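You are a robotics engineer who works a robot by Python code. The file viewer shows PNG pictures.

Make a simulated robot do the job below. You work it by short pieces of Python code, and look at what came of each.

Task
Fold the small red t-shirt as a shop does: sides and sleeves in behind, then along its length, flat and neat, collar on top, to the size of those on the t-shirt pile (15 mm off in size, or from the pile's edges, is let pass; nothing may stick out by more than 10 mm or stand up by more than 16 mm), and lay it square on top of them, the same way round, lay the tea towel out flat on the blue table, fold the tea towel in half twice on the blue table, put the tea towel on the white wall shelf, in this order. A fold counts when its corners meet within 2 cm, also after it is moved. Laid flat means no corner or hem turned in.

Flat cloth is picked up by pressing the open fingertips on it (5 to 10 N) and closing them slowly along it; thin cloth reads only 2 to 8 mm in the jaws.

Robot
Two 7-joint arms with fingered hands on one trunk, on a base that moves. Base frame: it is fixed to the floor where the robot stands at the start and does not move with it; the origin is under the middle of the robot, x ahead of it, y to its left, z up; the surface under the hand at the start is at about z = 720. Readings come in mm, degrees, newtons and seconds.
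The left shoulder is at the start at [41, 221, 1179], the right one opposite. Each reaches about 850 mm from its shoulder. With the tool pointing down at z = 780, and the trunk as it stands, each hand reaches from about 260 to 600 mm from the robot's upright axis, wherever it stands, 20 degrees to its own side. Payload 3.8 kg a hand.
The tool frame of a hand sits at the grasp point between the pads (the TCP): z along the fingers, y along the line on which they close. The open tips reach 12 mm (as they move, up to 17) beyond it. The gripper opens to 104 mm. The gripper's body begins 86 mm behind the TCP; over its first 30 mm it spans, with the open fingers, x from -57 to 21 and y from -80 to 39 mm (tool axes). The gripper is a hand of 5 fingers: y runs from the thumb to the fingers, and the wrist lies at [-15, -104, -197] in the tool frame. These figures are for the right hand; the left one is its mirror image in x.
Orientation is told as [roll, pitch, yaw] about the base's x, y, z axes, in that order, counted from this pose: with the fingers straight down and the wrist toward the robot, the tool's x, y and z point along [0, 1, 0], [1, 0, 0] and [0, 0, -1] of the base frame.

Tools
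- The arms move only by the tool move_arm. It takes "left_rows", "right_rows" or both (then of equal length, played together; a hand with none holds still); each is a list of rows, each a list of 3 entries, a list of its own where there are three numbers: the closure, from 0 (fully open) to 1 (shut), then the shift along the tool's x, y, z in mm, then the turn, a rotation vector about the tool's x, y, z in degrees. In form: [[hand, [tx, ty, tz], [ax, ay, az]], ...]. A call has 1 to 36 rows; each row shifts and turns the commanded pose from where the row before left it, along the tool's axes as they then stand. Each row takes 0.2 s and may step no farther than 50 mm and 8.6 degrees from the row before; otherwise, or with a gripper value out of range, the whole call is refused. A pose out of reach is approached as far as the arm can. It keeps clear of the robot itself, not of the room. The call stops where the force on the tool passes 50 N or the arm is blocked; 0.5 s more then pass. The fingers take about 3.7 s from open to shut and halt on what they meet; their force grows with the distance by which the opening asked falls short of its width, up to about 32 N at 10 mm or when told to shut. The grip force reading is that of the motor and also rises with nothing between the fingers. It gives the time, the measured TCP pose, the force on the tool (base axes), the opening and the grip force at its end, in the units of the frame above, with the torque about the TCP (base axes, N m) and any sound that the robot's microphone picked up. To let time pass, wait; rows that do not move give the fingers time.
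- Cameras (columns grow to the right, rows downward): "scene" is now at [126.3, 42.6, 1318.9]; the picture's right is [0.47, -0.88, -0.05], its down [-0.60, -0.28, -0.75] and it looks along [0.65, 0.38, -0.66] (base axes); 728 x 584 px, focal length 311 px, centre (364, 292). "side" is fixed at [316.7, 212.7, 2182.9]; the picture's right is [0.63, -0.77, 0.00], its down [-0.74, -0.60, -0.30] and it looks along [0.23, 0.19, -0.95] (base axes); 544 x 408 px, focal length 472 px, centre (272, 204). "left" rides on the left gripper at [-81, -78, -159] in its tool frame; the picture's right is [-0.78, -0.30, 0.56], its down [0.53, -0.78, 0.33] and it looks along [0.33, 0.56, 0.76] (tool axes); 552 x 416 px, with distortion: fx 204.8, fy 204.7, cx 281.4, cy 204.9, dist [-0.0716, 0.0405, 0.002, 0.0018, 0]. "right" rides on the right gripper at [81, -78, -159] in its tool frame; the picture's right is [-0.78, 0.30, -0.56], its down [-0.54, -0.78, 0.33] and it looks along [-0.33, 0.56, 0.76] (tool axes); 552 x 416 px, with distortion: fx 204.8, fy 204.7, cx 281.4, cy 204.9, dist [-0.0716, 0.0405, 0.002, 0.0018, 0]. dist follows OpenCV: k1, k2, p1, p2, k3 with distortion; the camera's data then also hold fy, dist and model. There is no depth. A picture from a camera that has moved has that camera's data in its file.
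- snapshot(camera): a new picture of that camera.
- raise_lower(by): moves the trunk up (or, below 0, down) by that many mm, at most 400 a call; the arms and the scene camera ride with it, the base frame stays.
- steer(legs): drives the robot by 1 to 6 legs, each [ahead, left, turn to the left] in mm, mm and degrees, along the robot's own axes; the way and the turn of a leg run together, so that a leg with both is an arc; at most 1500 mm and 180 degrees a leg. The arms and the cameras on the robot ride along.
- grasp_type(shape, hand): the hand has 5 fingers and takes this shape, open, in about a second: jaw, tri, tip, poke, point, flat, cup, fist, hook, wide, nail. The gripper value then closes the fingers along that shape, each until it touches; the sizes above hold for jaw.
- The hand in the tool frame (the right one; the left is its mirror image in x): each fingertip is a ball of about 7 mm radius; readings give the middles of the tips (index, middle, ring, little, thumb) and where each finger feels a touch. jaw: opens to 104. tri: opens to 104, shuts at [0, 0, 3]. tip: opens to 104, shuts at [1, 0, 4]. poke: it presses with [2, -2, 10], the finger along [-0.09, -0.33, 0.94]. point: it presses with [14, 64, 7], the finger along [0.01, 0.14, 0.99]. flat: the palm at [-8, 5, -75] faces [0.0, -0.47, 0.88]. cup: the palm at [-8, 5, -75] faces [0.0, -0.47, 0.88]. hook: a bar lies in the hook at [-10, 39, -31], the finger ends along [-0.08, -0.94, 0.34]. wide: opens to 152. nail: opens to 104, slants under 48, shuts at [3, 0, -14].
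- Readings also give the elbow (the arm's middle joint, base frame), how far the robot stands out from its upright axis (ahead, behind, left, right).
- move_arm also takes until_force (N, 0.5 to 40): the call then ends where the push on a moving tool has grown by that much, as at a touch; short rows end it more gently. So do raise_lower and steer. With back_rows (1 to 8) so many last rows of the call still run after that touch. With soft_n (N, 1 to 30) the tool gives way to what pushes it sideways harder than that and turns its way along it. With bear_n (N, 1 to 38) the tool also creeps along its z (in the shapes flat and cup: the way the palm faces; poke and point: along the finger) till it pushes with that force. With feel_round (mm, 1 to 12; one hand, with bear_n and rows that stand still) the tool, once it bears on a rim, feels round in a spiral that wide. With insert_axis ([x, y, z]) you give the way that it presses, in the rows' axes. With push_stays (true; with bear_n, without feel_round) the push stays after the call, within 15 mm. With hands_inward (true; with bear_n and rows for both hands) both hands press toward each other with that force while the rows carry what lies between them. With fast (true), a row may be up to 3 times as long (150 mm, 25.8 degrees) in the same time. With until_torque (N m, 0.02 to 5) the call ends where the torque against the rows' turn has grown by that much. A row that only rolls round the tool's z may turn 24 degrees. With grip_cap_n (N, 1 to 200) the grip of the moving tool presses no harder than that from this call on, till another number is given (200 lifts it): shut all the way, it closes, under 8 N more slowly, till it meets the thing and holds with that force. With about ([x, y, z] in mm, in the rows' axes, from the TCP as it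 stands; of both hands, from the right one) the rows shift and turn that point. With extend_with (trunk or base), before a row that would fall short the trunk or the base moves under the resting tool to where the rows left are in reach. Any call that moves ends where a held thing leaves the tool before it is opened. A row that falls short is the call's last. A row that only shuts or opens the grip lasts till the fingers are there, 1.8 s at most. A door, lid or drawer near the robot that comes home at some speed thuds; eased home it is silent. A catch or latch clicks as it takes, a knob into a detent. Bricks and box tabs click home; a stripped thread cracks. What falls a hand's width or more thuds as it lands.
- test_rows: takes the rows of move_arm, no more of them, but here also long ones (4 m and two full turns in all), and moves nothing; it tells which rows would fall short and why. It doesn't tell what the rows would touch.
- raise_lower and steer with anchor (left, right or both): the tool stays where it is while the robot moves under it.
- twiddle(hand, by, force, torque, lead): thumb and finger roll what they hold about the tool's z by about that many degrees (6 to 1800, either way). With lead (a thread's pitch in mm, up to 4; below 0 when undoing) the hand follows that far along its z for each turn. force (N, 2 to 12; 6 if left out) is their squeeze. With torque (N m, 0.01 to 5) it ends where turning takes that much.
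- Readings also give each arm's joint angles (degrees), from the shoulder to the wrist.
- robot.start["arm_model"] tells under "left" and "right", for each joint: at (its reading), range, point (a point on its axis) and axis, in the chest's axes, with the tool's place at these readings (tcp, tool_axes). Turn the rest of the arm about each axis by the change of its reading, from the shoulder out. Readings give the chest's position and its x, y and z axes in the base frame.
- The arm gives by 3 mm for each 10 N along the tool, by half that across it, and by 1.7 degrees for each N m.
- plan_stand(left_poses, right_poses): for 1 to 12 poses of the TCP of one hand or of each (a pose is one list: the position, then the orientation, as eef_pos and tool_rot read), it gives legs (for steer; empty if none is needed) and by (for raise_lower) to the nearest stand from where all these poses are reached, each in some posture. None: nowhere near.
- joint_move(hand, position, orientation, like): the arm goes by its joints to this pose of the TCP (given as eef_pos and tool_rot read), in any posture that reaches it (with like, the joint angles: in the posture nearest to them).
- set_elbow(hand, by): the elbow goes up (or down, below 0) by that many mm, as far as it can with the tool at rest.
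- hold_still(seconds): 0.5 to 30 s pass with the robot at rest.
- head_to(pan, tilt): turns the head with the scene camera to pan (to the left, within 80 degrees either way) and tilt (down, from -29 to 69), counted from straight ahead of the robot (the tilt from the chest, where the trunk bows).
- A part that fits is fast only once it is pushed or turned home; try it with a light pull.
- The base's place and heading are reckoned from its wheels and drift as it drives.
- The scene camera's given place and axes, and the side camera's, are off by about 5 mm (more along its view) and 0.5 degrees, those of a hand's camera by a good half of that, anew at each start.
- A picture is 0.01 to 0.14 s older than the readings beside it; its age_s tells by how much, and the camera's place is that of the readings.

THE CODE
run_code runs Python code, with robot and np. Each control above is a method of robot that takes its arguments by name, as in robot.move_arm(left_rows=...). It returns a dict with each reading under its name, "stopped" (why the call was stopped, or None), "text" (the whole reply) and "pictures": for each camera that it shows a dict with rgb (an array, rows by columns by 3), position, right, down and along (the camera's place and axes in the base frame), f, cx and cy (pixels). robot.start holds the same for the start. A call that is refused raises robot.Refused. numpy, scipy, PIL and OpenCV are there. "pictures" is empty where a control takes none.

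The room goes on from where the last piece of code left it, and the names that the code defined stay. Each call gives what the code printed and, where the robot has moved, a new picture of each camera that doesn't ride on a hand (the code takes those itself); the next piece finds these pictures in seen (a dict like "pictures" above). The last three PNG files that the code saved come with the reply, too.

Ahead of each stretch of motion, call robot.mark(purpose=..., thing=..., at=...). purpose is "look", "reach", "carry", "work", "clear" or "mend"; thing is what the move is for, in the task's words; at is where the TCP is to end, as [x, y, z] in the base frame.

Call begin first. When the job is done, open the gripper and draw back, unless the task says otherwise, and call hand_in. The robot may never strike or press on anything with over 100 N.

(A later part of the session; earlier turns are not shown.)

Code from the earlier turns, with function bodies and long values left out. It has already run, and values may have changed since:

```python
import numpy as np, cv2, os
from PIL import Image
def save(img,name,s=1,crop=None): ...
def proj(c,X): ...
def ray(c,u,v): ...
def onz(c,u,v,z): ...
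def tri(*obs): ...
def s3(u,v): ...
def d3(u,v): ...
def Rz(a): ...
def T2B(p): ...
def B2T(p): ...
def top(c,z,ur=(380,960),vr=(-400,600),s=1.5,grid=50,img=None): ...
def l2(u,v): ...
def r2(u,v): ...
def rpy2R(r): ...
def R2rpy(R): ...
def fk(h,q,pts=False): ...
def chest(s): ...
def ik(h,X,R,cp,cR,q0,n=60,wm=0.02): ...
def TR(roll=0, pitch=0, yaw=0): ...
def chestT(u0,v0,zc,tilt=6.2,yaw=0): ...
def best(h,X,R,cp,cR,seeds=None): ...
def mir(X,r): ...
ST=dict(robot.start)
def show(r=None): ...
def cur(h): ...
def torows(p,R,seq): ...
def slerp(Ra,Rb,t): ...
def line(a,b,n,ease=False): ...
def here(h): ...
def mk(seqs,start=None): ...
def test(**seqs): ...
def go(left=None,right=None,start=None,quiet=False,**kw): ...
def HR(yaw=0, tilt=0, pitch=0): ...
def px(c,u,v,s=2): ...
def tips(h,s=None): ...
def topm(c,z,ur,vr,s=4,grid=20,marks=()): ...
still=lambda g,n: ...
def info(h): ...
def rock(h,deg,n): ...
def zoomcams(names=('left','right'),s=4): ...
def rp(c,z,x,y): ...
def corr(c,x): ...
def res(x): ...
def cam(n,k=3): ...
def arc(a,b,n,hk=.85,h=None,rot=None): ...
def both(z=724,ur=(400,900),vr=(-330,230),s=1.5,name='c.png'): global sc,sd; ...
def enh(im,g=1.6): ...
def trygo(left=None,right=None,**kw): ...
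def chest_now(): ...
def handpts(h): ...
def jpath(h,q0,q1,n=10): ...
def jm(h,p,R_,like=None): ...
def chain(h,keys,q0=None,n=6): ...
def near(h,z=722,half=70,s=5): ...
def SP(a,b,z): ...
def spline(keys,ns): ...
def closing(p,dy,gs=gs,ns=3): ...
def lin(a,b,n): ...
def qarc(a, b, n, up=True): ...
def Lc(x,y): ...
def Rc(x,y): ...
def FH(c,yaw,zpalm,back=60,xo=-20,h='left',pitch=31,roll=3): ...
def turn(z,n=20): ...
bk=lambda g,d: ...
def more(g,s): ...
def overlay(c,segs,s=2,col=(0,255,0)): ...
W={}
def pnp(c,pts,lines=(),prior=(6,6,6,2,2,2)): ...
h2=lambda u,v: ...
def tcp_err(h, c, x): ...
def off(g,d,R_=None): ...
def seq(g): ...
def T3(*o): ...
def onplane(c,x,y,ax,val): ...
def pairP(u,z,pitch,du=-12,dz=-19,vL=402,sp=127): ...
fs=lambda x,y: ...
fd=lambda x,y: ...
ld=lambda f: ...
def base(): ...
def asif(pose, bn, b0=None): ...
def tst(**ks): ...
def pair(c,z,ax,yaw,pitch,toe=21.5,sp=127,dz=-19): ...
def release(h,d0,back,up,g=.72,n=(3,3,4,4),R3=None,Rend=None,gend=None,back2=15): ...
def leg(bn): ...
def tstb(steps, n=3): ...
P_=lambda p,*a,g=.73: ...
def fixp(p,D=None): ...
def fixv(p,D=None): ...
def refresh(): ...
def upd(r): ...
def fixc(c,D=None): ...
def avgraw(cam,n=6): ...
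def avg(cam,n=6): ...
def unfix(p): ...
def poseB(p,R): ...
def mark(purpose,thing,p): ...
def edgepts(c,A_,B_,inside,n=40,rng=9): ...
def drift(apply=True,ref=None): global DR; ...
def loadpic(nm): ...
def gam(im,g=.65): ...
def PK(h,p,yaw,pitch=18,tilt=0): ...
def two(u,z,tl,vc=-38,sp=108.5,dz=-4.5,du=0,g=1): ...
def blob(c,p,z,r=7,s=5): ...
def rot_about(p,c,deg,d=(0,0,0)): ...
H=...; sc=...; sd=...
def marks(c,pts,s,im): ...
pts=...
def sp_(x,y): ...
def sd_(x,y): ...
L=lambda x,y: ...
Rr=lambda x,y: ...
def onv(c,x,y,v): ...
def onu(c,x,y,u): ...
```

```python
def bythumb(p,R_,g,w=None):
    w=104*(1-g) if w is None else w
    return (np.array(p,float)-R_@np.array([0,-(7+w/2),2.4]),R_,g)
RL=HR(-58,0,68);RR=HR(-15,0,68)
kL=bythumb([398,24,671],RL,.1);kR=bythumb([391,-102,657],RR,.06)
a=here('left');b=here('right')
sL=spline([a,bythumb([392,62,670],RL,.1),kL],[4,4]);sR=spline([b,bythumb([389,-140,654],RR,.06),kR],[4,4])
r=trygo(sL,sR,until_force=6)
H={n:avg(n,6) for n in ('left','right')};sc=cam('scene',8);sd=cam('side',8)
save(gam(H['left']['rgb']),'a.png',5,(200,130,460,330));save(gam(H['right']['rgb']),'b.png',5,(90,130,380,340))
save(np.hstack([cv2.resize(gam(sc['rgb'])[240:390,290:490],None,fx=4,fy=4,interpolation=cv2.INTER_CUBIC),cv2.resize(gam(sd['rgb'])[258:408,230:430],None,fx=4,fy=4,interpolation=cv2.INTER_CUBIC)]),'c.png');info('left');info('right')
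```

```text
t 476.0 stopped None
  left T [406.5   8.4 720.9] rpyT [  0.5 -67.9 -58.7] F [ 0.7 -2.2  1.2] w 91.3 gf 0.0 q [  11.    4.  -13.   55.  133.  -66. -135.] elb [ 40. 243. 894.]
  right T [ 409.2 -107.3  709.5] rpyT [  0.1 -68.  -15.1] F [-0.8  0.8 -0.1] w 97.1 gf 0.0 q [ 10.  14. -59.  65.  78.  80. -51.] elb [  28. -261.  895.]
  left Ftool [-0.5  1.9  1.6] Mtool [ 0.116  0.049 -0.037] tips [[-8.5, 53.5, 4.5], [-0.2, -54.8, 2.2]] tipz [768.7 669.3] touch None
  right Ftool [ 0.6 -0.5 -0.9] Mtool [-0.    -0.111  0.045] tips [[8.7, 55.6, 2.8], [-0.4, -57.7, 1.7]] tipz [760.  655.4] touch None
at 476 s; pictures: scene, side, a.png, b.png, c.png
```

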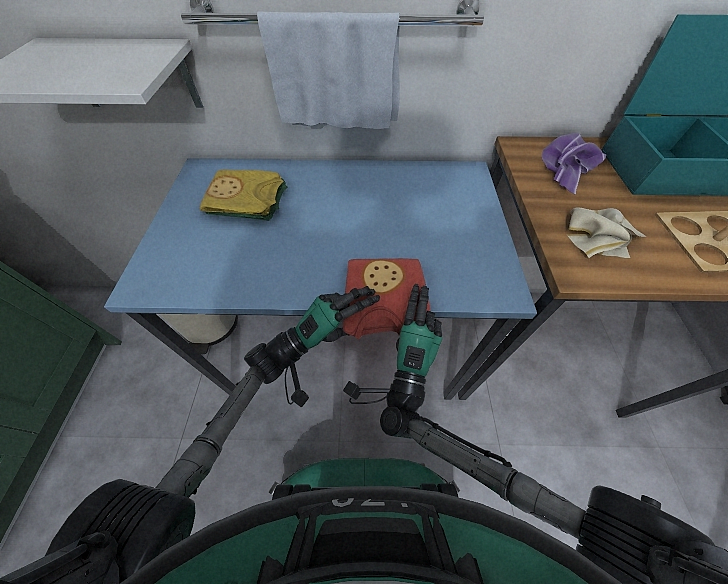

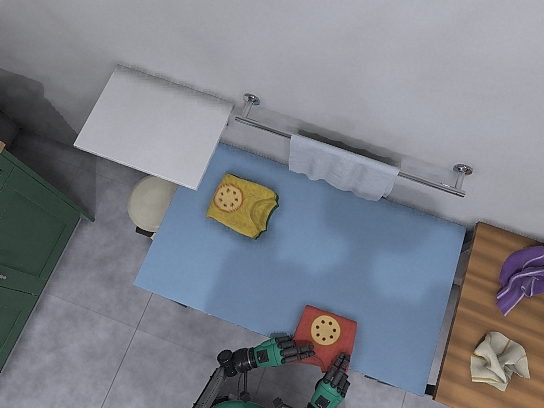

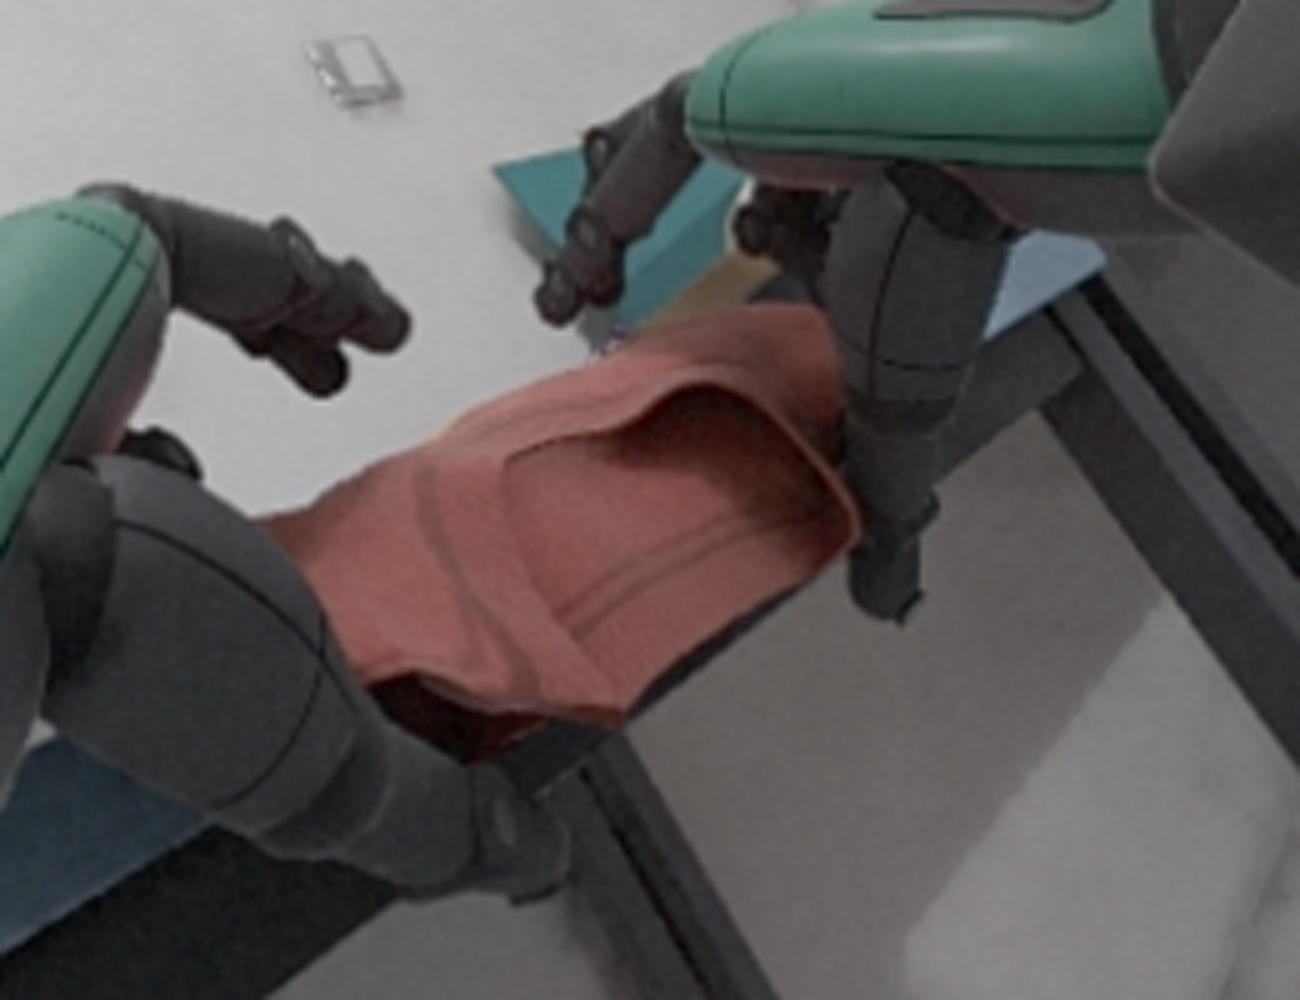

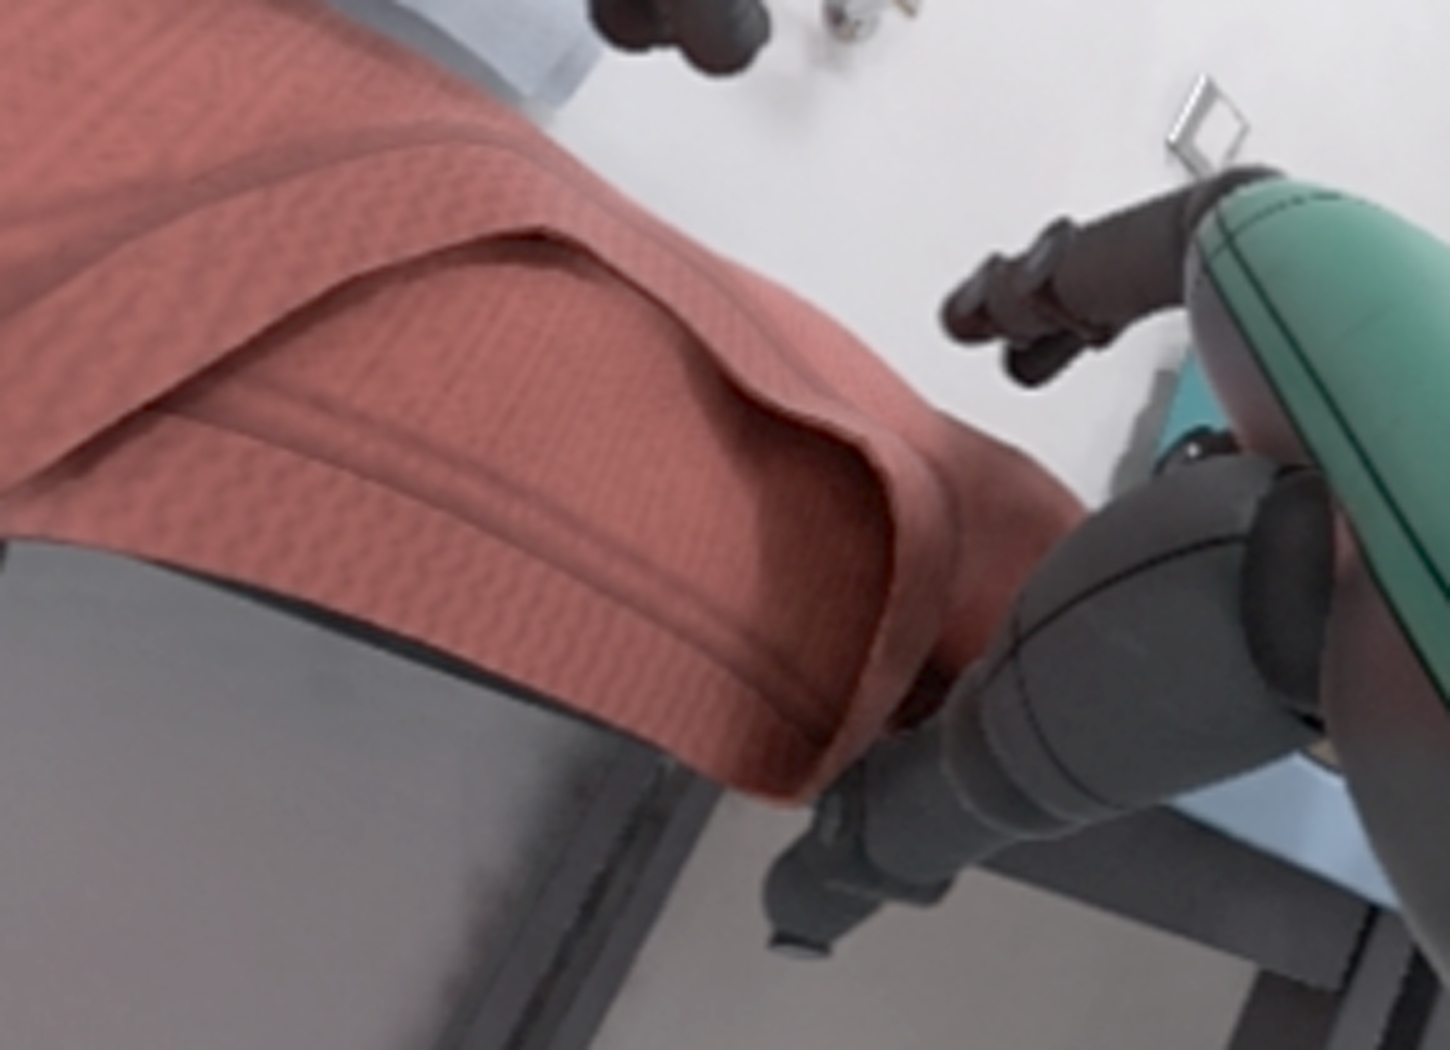

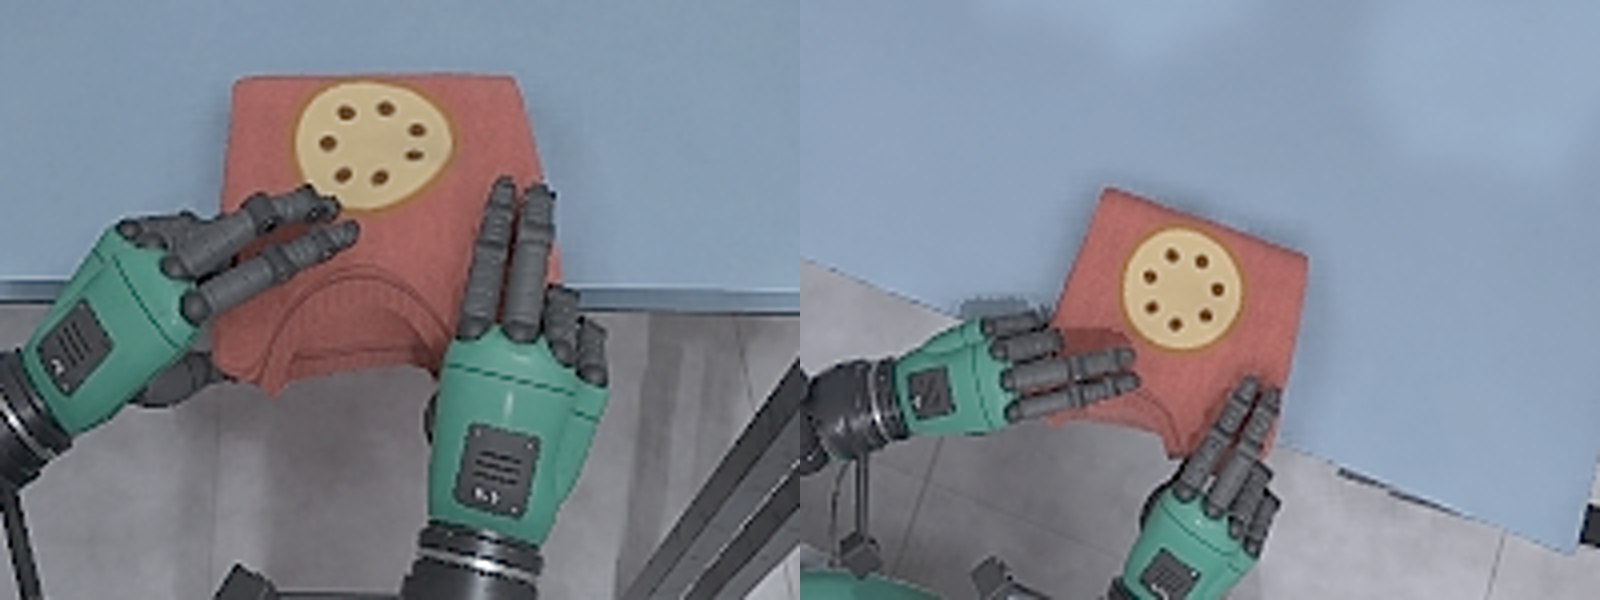

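```python
def scoop(p0,p1,p2,R_,g0,ts,wend=8):
    o=[]
    for t in ts:
        g=g0+(1-g0)*t;w=max(wend,104*(1-g))
        p=np.array([np.interp(t,[0,.45,.92,1],[p0[k],p1[k],p2[k],p2[k]]) for k in range(3)])
        o.append(bythumb(p,R_,round(g,3),w))
    return o
ts=np.arange(1,19)/18
sL=scoop([398,24,671],[399,24,698],[392,22,720],RL,.1,ts);sR=scoop([391,-102,657],[392,-103,685],[385,-104,709],RR,.06,ts)
r=trygo(sL[:12],sR[:12])
H={n:avg(n,6) for n in ('left','right')};sc=cam('scene',8);sd=cam('side',8)
save(gam(H['left']['rgb']),'a.png',5,(200,130,460,330));save(gam(H['right']['rgb']),'b.png',5,(90,130,380,340))
save(np.hstack([cv2.resize(gam(sc['rgb'])[240:390,290:490],None,fx=4,fy=4,interpolation=cv2.INTER_CUBIC),cv2.resize(gam(sd['rgb'])[258:408,230:430],None,fx=4,fy=4,interpolation=cv2.INTER_CUBIC)]),'c.png');info('left');info('right')
```

```text
t 478.9 stopped None
  left T [399.7  18.  729.9] rpyT [  0.5 -67.9 -58.6] F [ 1.1 -2.5  0.9] w 26.1 gf 6.6 q [   8.    6.  -13.   60.  133.  -65. -133.] elb [ 25. 251. 892.]
  right T [ 394.1 -105.   718. ] rpyT [ -0.1 -68.  -15. ] F [-0.7  0.7  0. ] w 19.9 gf 1.8 q [ 12.  18. -65.  70.  83.  84. -54.] elb [  32. -277.  898.]
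  left Ftool [-0.4  1.9  2.2] Mtool [ 0.08   0.023 -0.023] tips [[-7.4, 16.3, 3.4], [-1.3, -13.7, 1.4]] tipz [743.7 716.7] touch None
  right Ftool [ 0.5 -0.3 -0.8] Mtool [-0.051 -0.1    0.047] tips [[7.7, 15.5, 3.1], [0.5, -10.1, 0.9]] tipz [731.2 708.3] touch None
at 480 s; pictures: scene, side, a.png, b.png, c.png
```

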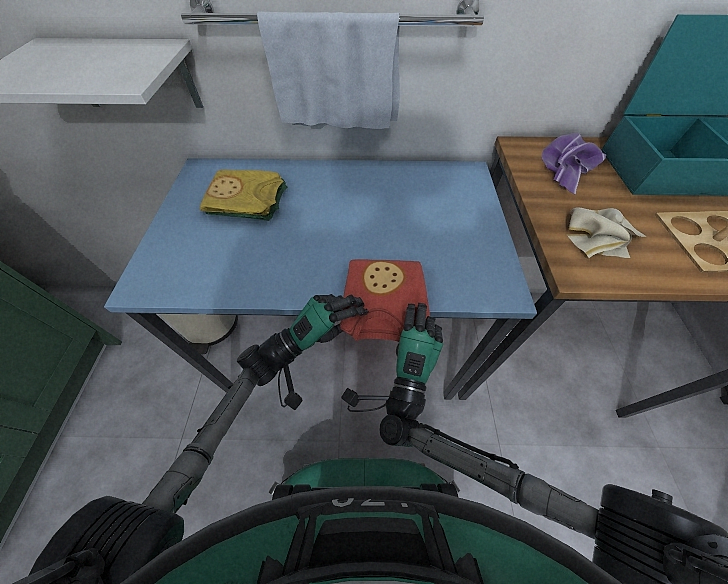

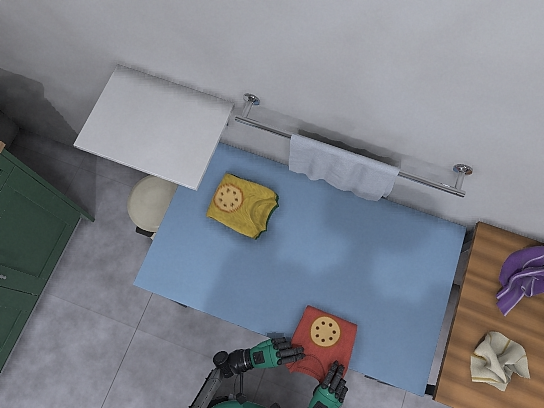

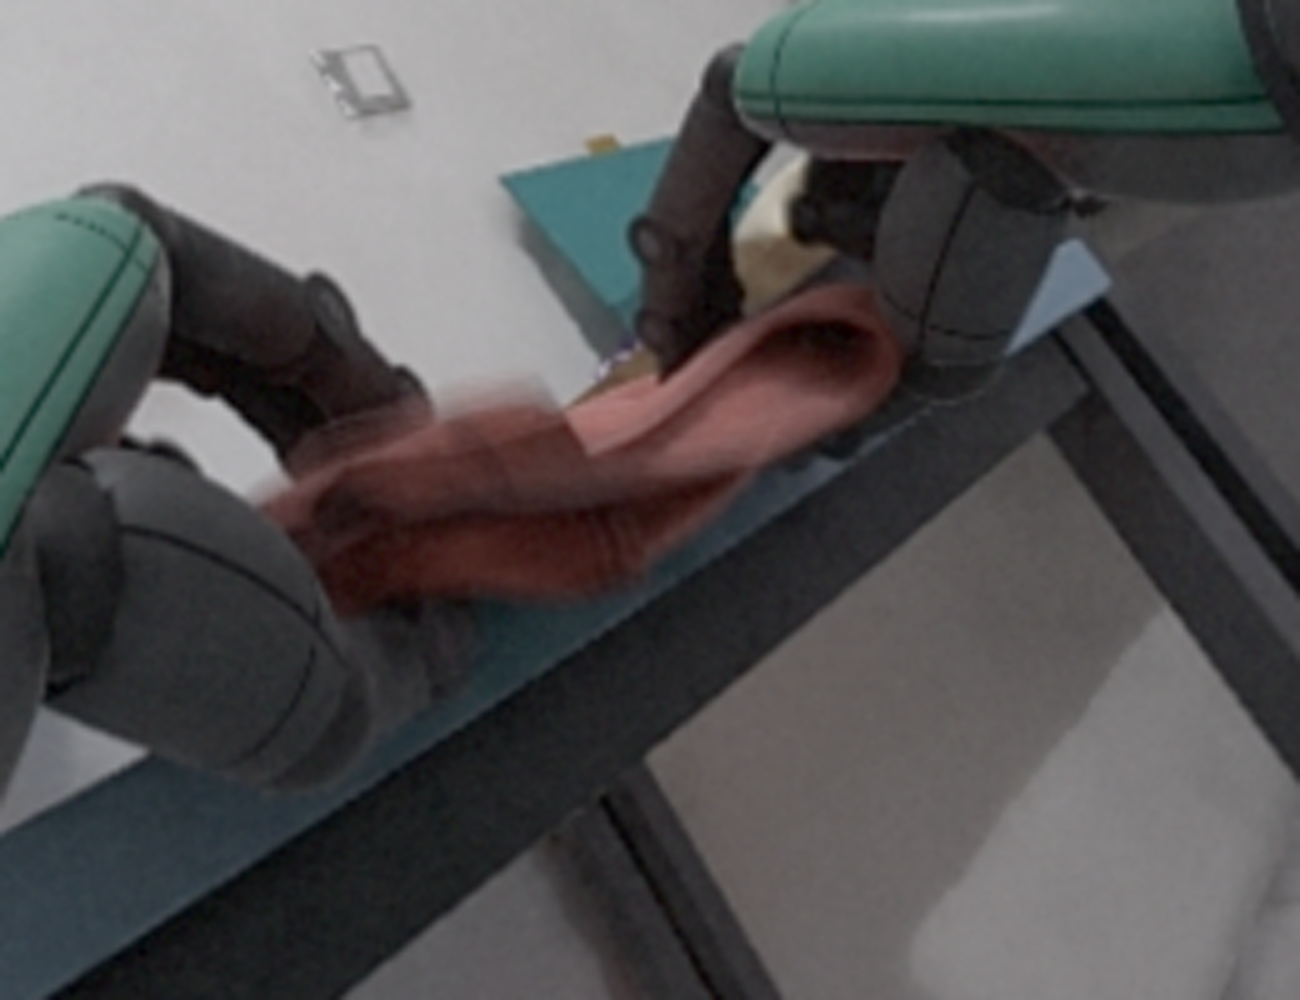

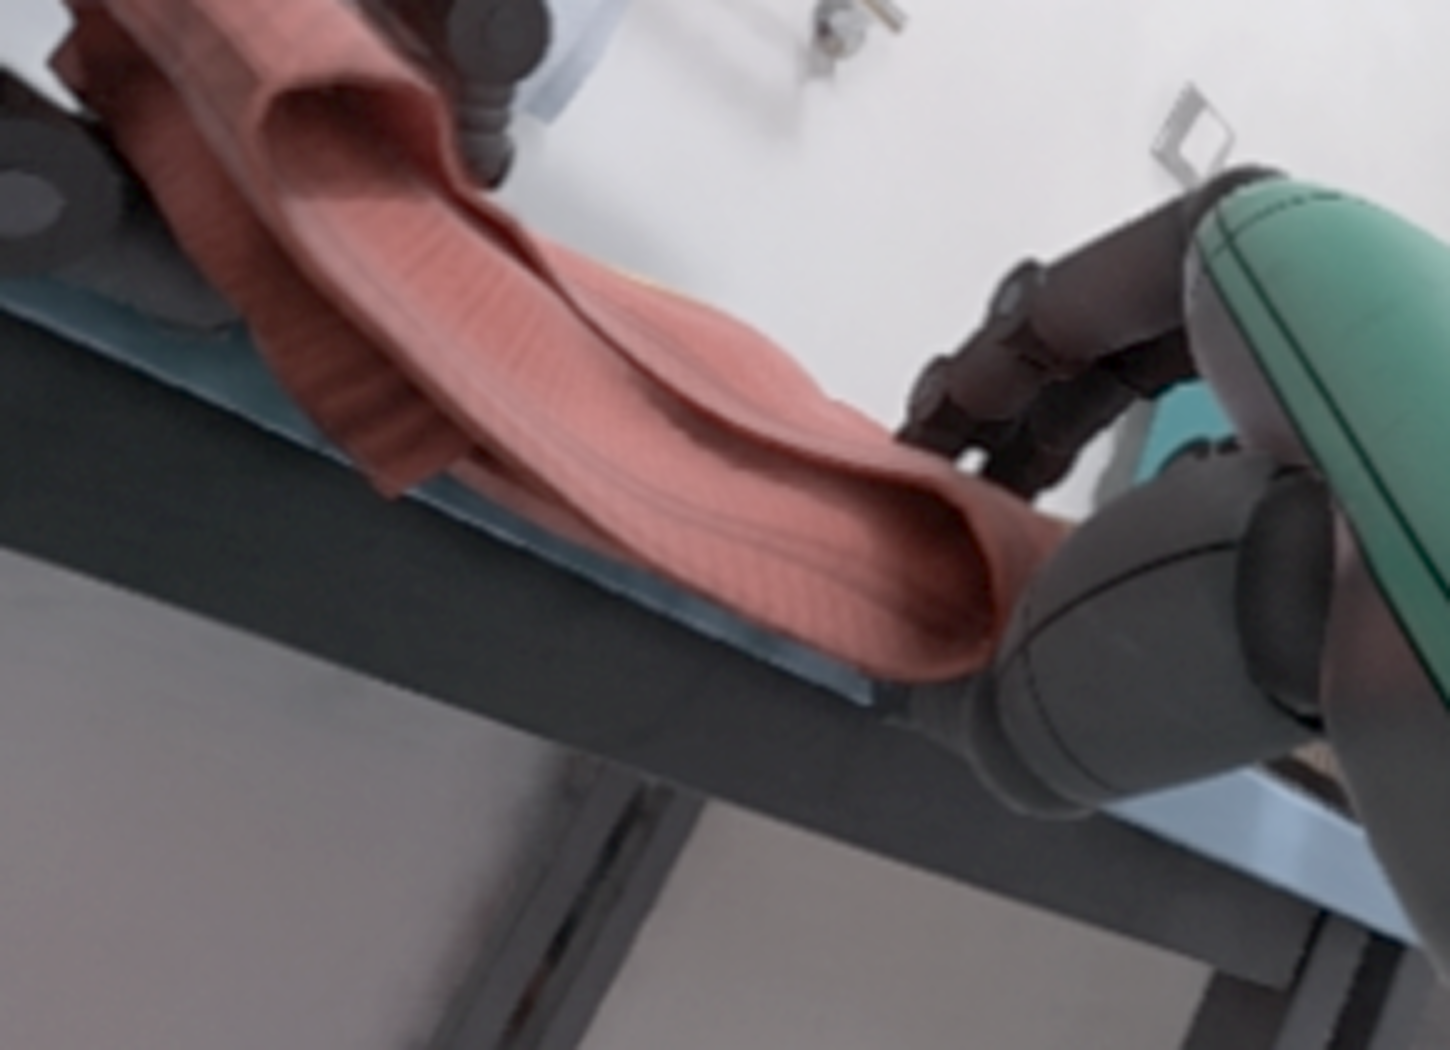

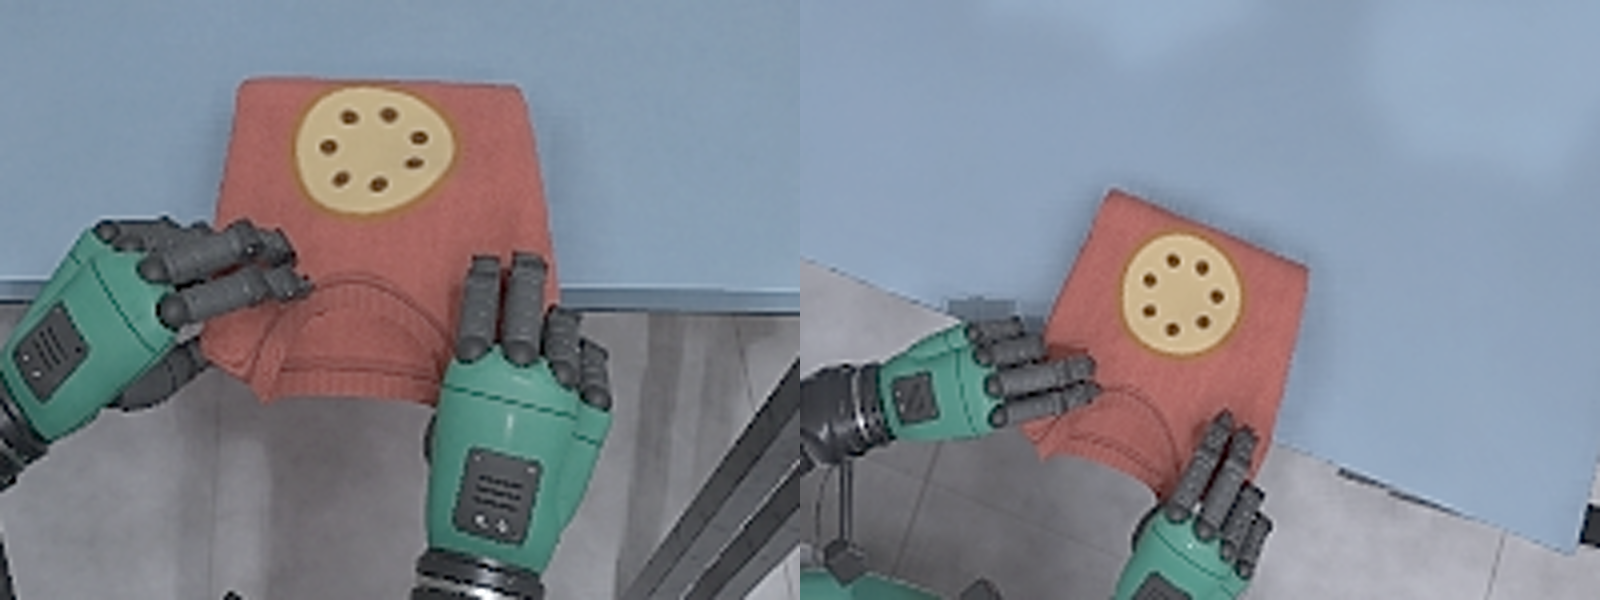

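```python
a=here('left');b=here('right')
eL=bythumb([393,22,720],RL,1,8);eR=bythumb([386,-104,709],RR,1,8)
r=trygo(lin(a,eL,3)+[eL]*4,lin(b,eR,3)+[eR]*4)
H={n:avg(n,4) for n in ('left','right')};sc=cam('scene',8);sd=cam('side',8)
save(gam(H['left']['rgb']),'a.png',5,(200,130,460,330));save(gam(H['right']['rgb']),'b.png',5,(90,130,380,340))
save(np.hstack([enh(top(c,732,(310,570),(-150,80),3.5,20),1.3) for c in (sc,sd)]),'c.png');info('left');info('right');print(tips('left').round(),tips('right').round())
```

```text
t 481.7 stopped None
  left T [393.3  20.3 731.7] rpyT [ -0.7 -68.1 -57.3] F [ 1.  -2.4  3.6] w 5.5 gf 31.7 q [   6.    6.  -12.   62.  133.  -65. -132.] elb [ 17. 253. 891.]
  right T [ 387.6 -104.7  720.7] rpyT [ -0.  -68.2 -15.1] F [-1.   0.6  1.7] w 8.6 gf 31.8 q [ 13.  19. -69.  71.  86.  87. -54.] elb [  36. -284.  901.]
  left Ftool [-0.4  4.3  1. ] Mtool [ 0.034  0.106 -0.031] tips [[-8.4, 11.3, 3.4], [-2.7, -8.8, 0.8]] tipz [741.  723.2] touch None
  right Ftool [ 0.3  1.2 -1.6] Mtool [ 0.008 -0.146  0.092] tips [[11.7, 11.2, 2.5], [2.7, -4.7, 0.0]] tipz [730.2 716.3] touch None
[[390.  10. 741.]
 [403.  20. 738.]
 [383.  86. 752.]
 [389.  96. 753.]
 [390.  21. 723.]] [[ 397.  -95.  730.]
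 [ 394. -112.  732.]
 [ 320. -114.  740.]
 [ 313. -123.  741.]
 [ 387. -102.  716.]]
at 482 s; pictures: scene, side, a.png, b.png, c.png
```

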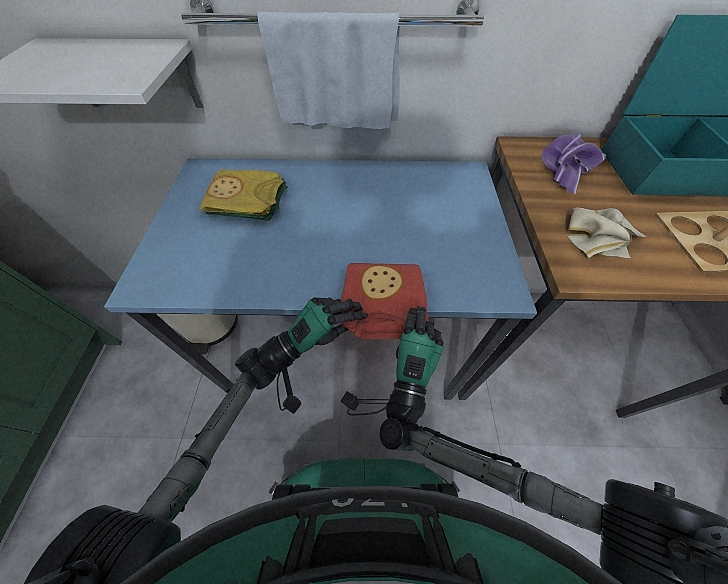

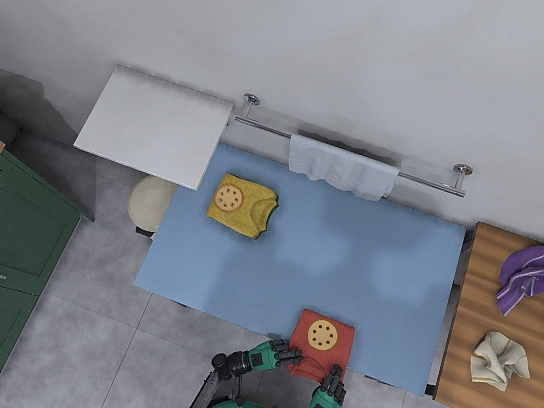

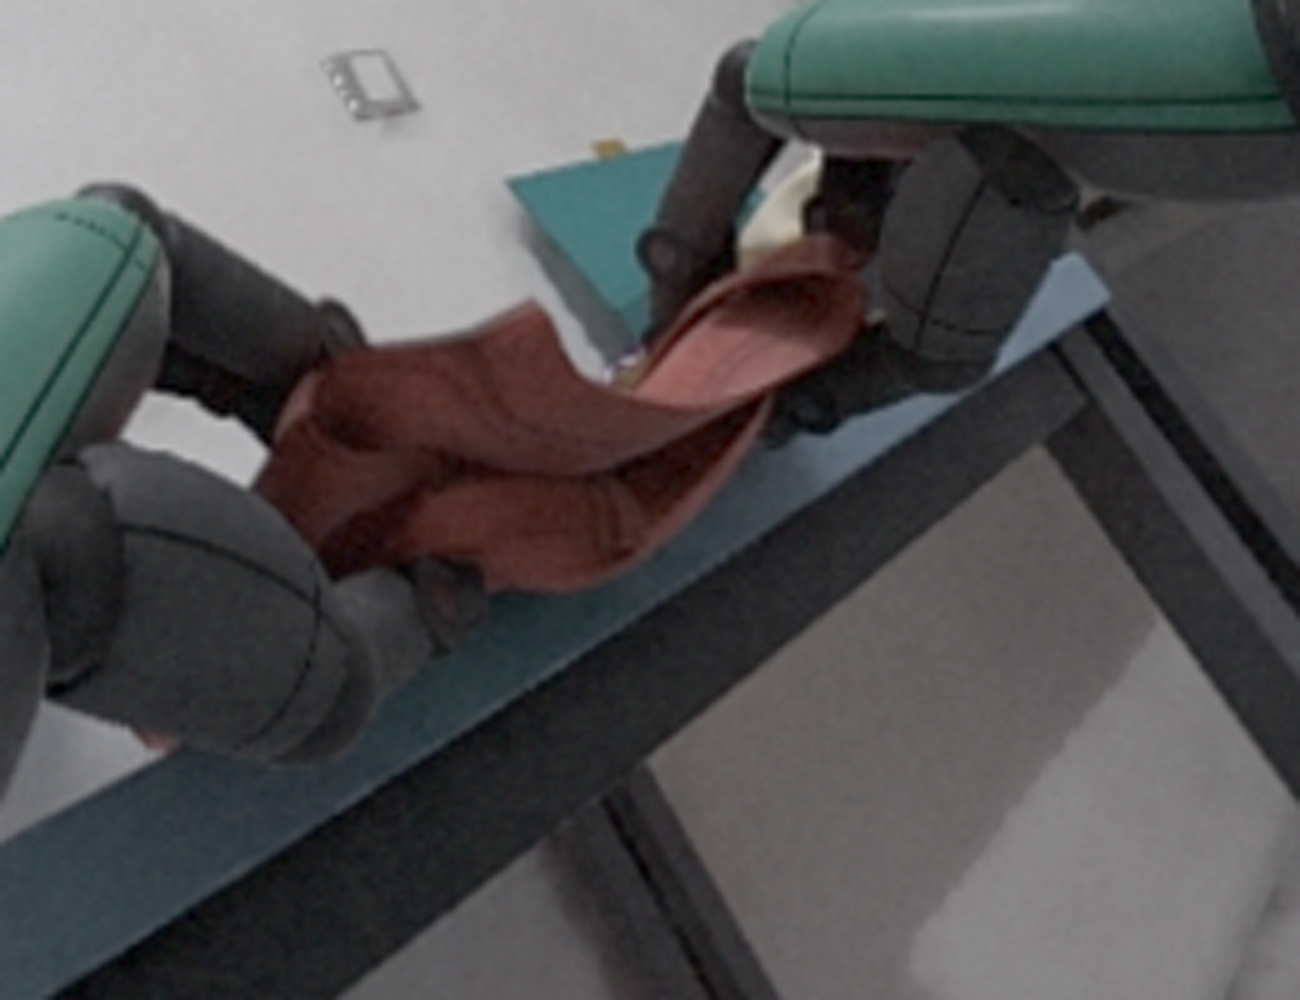

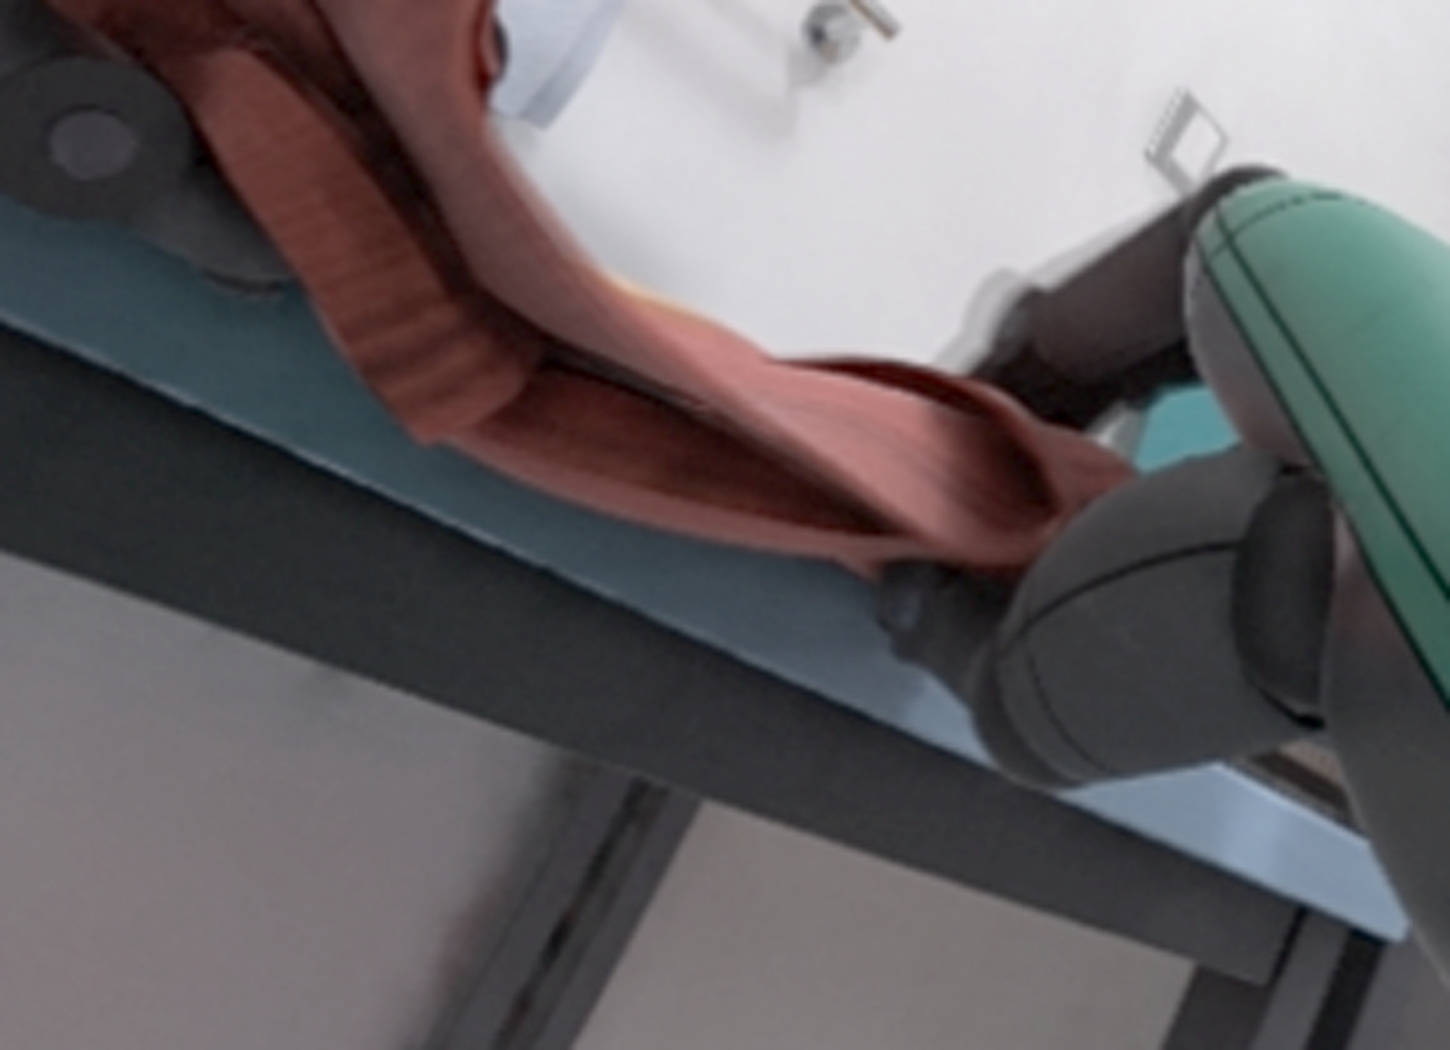

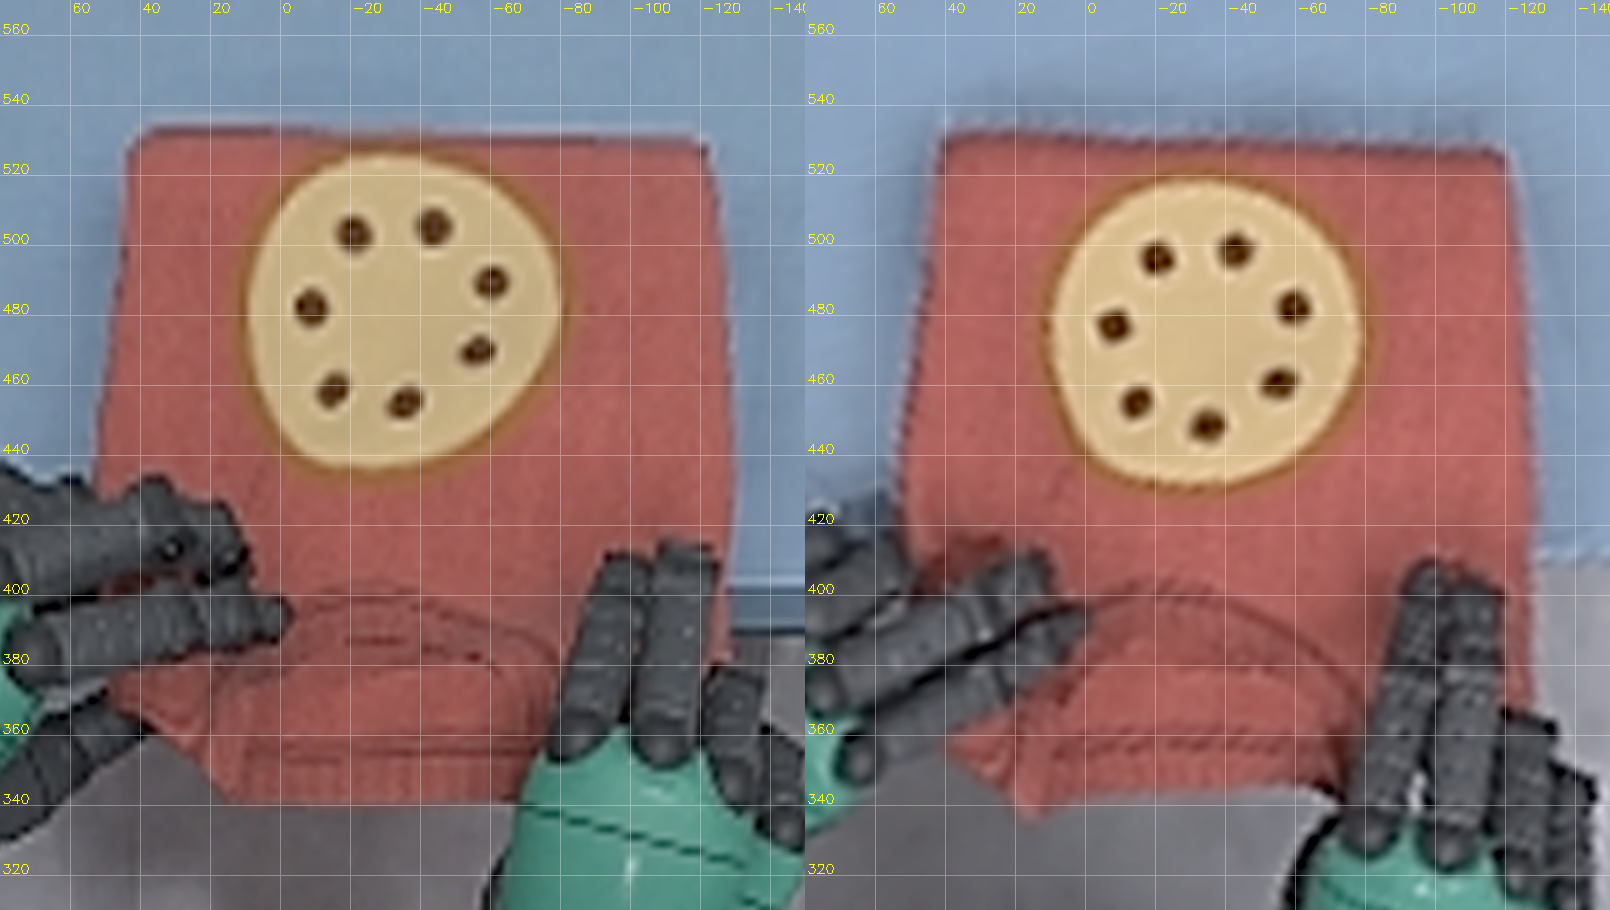

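```python
a=here('left');b=here('right');c0=(a[0]+b[0])/2;c0[2]=a[0][2]
dL=a[0]-c0;dR=b[0]-c0;print(c0,dL,dR)
def pk(c,ang,pitch,e=(0,0,0),sq=0):
    Q=Rz(np.radians(ang));c=np.array(c,float)
    return (c+Q@(dL-[0,sq/2,0]),HR(-57.5+ang,0,pitch),1),(c+Q@(dR+[0,sq/2,0])+np.array(e,float),HR(-15+ang,0,pitch),1)
s0_=tuple(base())
for st in [(200,30,45),(215,30,45),(230,30,45),(215,0,45),(215,60,40),(215,0,50),(230,-20,50)]:
    h=np.radians(st[2]);ride=np.r_[np.array(st[:2])+Rz(h)[:2,:2]@np.array([560,-45]),920]
    steps=[(s0_,*pk([450,-42,815],0,62)),(s0_,*pk([510,-42,920],0,56)),(st,*pk(ride,st[2],56)),(st,*pk([781,410,915],87.2,54)),(st,*pk([780,400,872],87.2,54)),(st,*pk([777,350,820],87.2,55)),(st,*pk([774,298,772],87.2,56))]
    L_,R_=steps[-1][1:];steps.append((st,off(L_,[-45,-25,5]),off(R_,[-15,-55,5])))
    print(st,tstb(steps,4)[:520])
print({k:v for k,v in ST.items() if 'stands' in k or 'out' in k})
```

```text
[390.44339519 -42.20702281 731.7       ] [ 2.81001381 62.48532886  0.        ] [ -2.81001381 -62.48532886 -11.        ]
(200, 30, 45) every row is in reach
(215, 30, 45) every row is in reach
(230, 30, 45) every row is in reach
(215, 0, 45) every row is in reach
(215, 60, 40) every row is in reach
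(215, 0, 50) every row is in reach
(230, -20, 50) every row is in reach
{'stands out': [470.0, 360.0, 330.0, 370.0], "left joints allow a turn about the tool's z of": [80.0, -120.0], "right joints allow a turn about the tool's z of": [130.0, -110.0]}
at 482 s; pictures: scene, side
```

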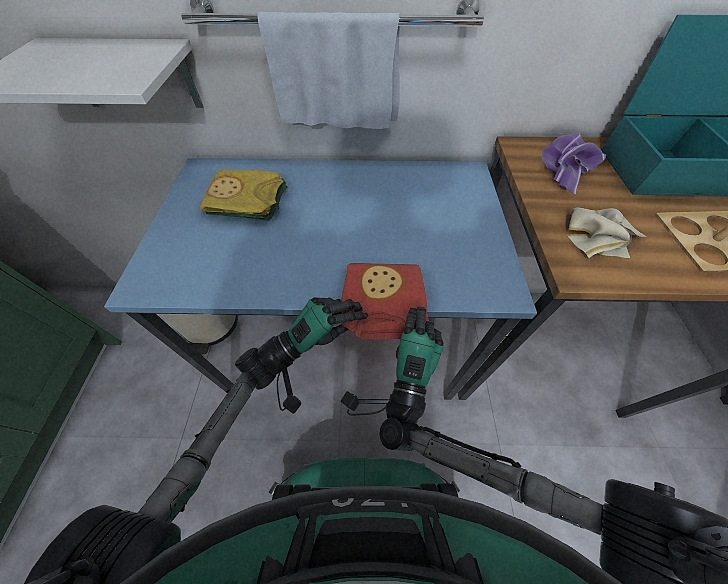

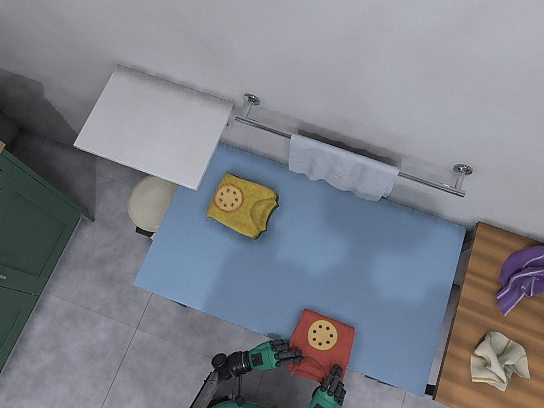

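```python
mark('carry','small red t-shirt: onto the t-shirt pile',[836,295,770])
ks=[pk([404,-42,785],0,64,(0,0,2)),pk([448,-42,845],0,58,(0,0,3)),pk([505,-42,918],0,54,(0,0,4))]
r=trygo(spline([a]+[k[0] for k in ks],[4,4,5]),spline([b]+[k[1] for k in ks],[4,4,5]))
H={n:avg(n,4) for n in ('left','right')};sc=cam('scene',6)
save(gam(H['left']['rgb']),'a.png',3,(170,100,552,416));save(gam(H['right']['rgb']),'b.png',3,(0,100,382,416));save(gam(sc['rgb']),'c.png',5,(280,160,500,340))
```

```text
t 485.5 stopped None
  left T [508.   20.4 917.9] rpyT [  0.  -54.1 -57.2] F [ 0.3 -3.9  1.5] w 1.6 gf 32.5 q [ 25.  27. -29.  92. 114. -31. -80.] elb [ 99. 345. 938.]
  right T [ 502.9 -103.6  910.1] rpyT [ -0.1 -53.5 -14.8] F [-0.5  2.7 -0.6] w 7.0 gf 32.0 q [ 22.  26. -52. 109. 121.  70. -98.] elb [  85. -322.  926.]
at 487 s; pictures: scene, side, a.png, b.png, c.png
```

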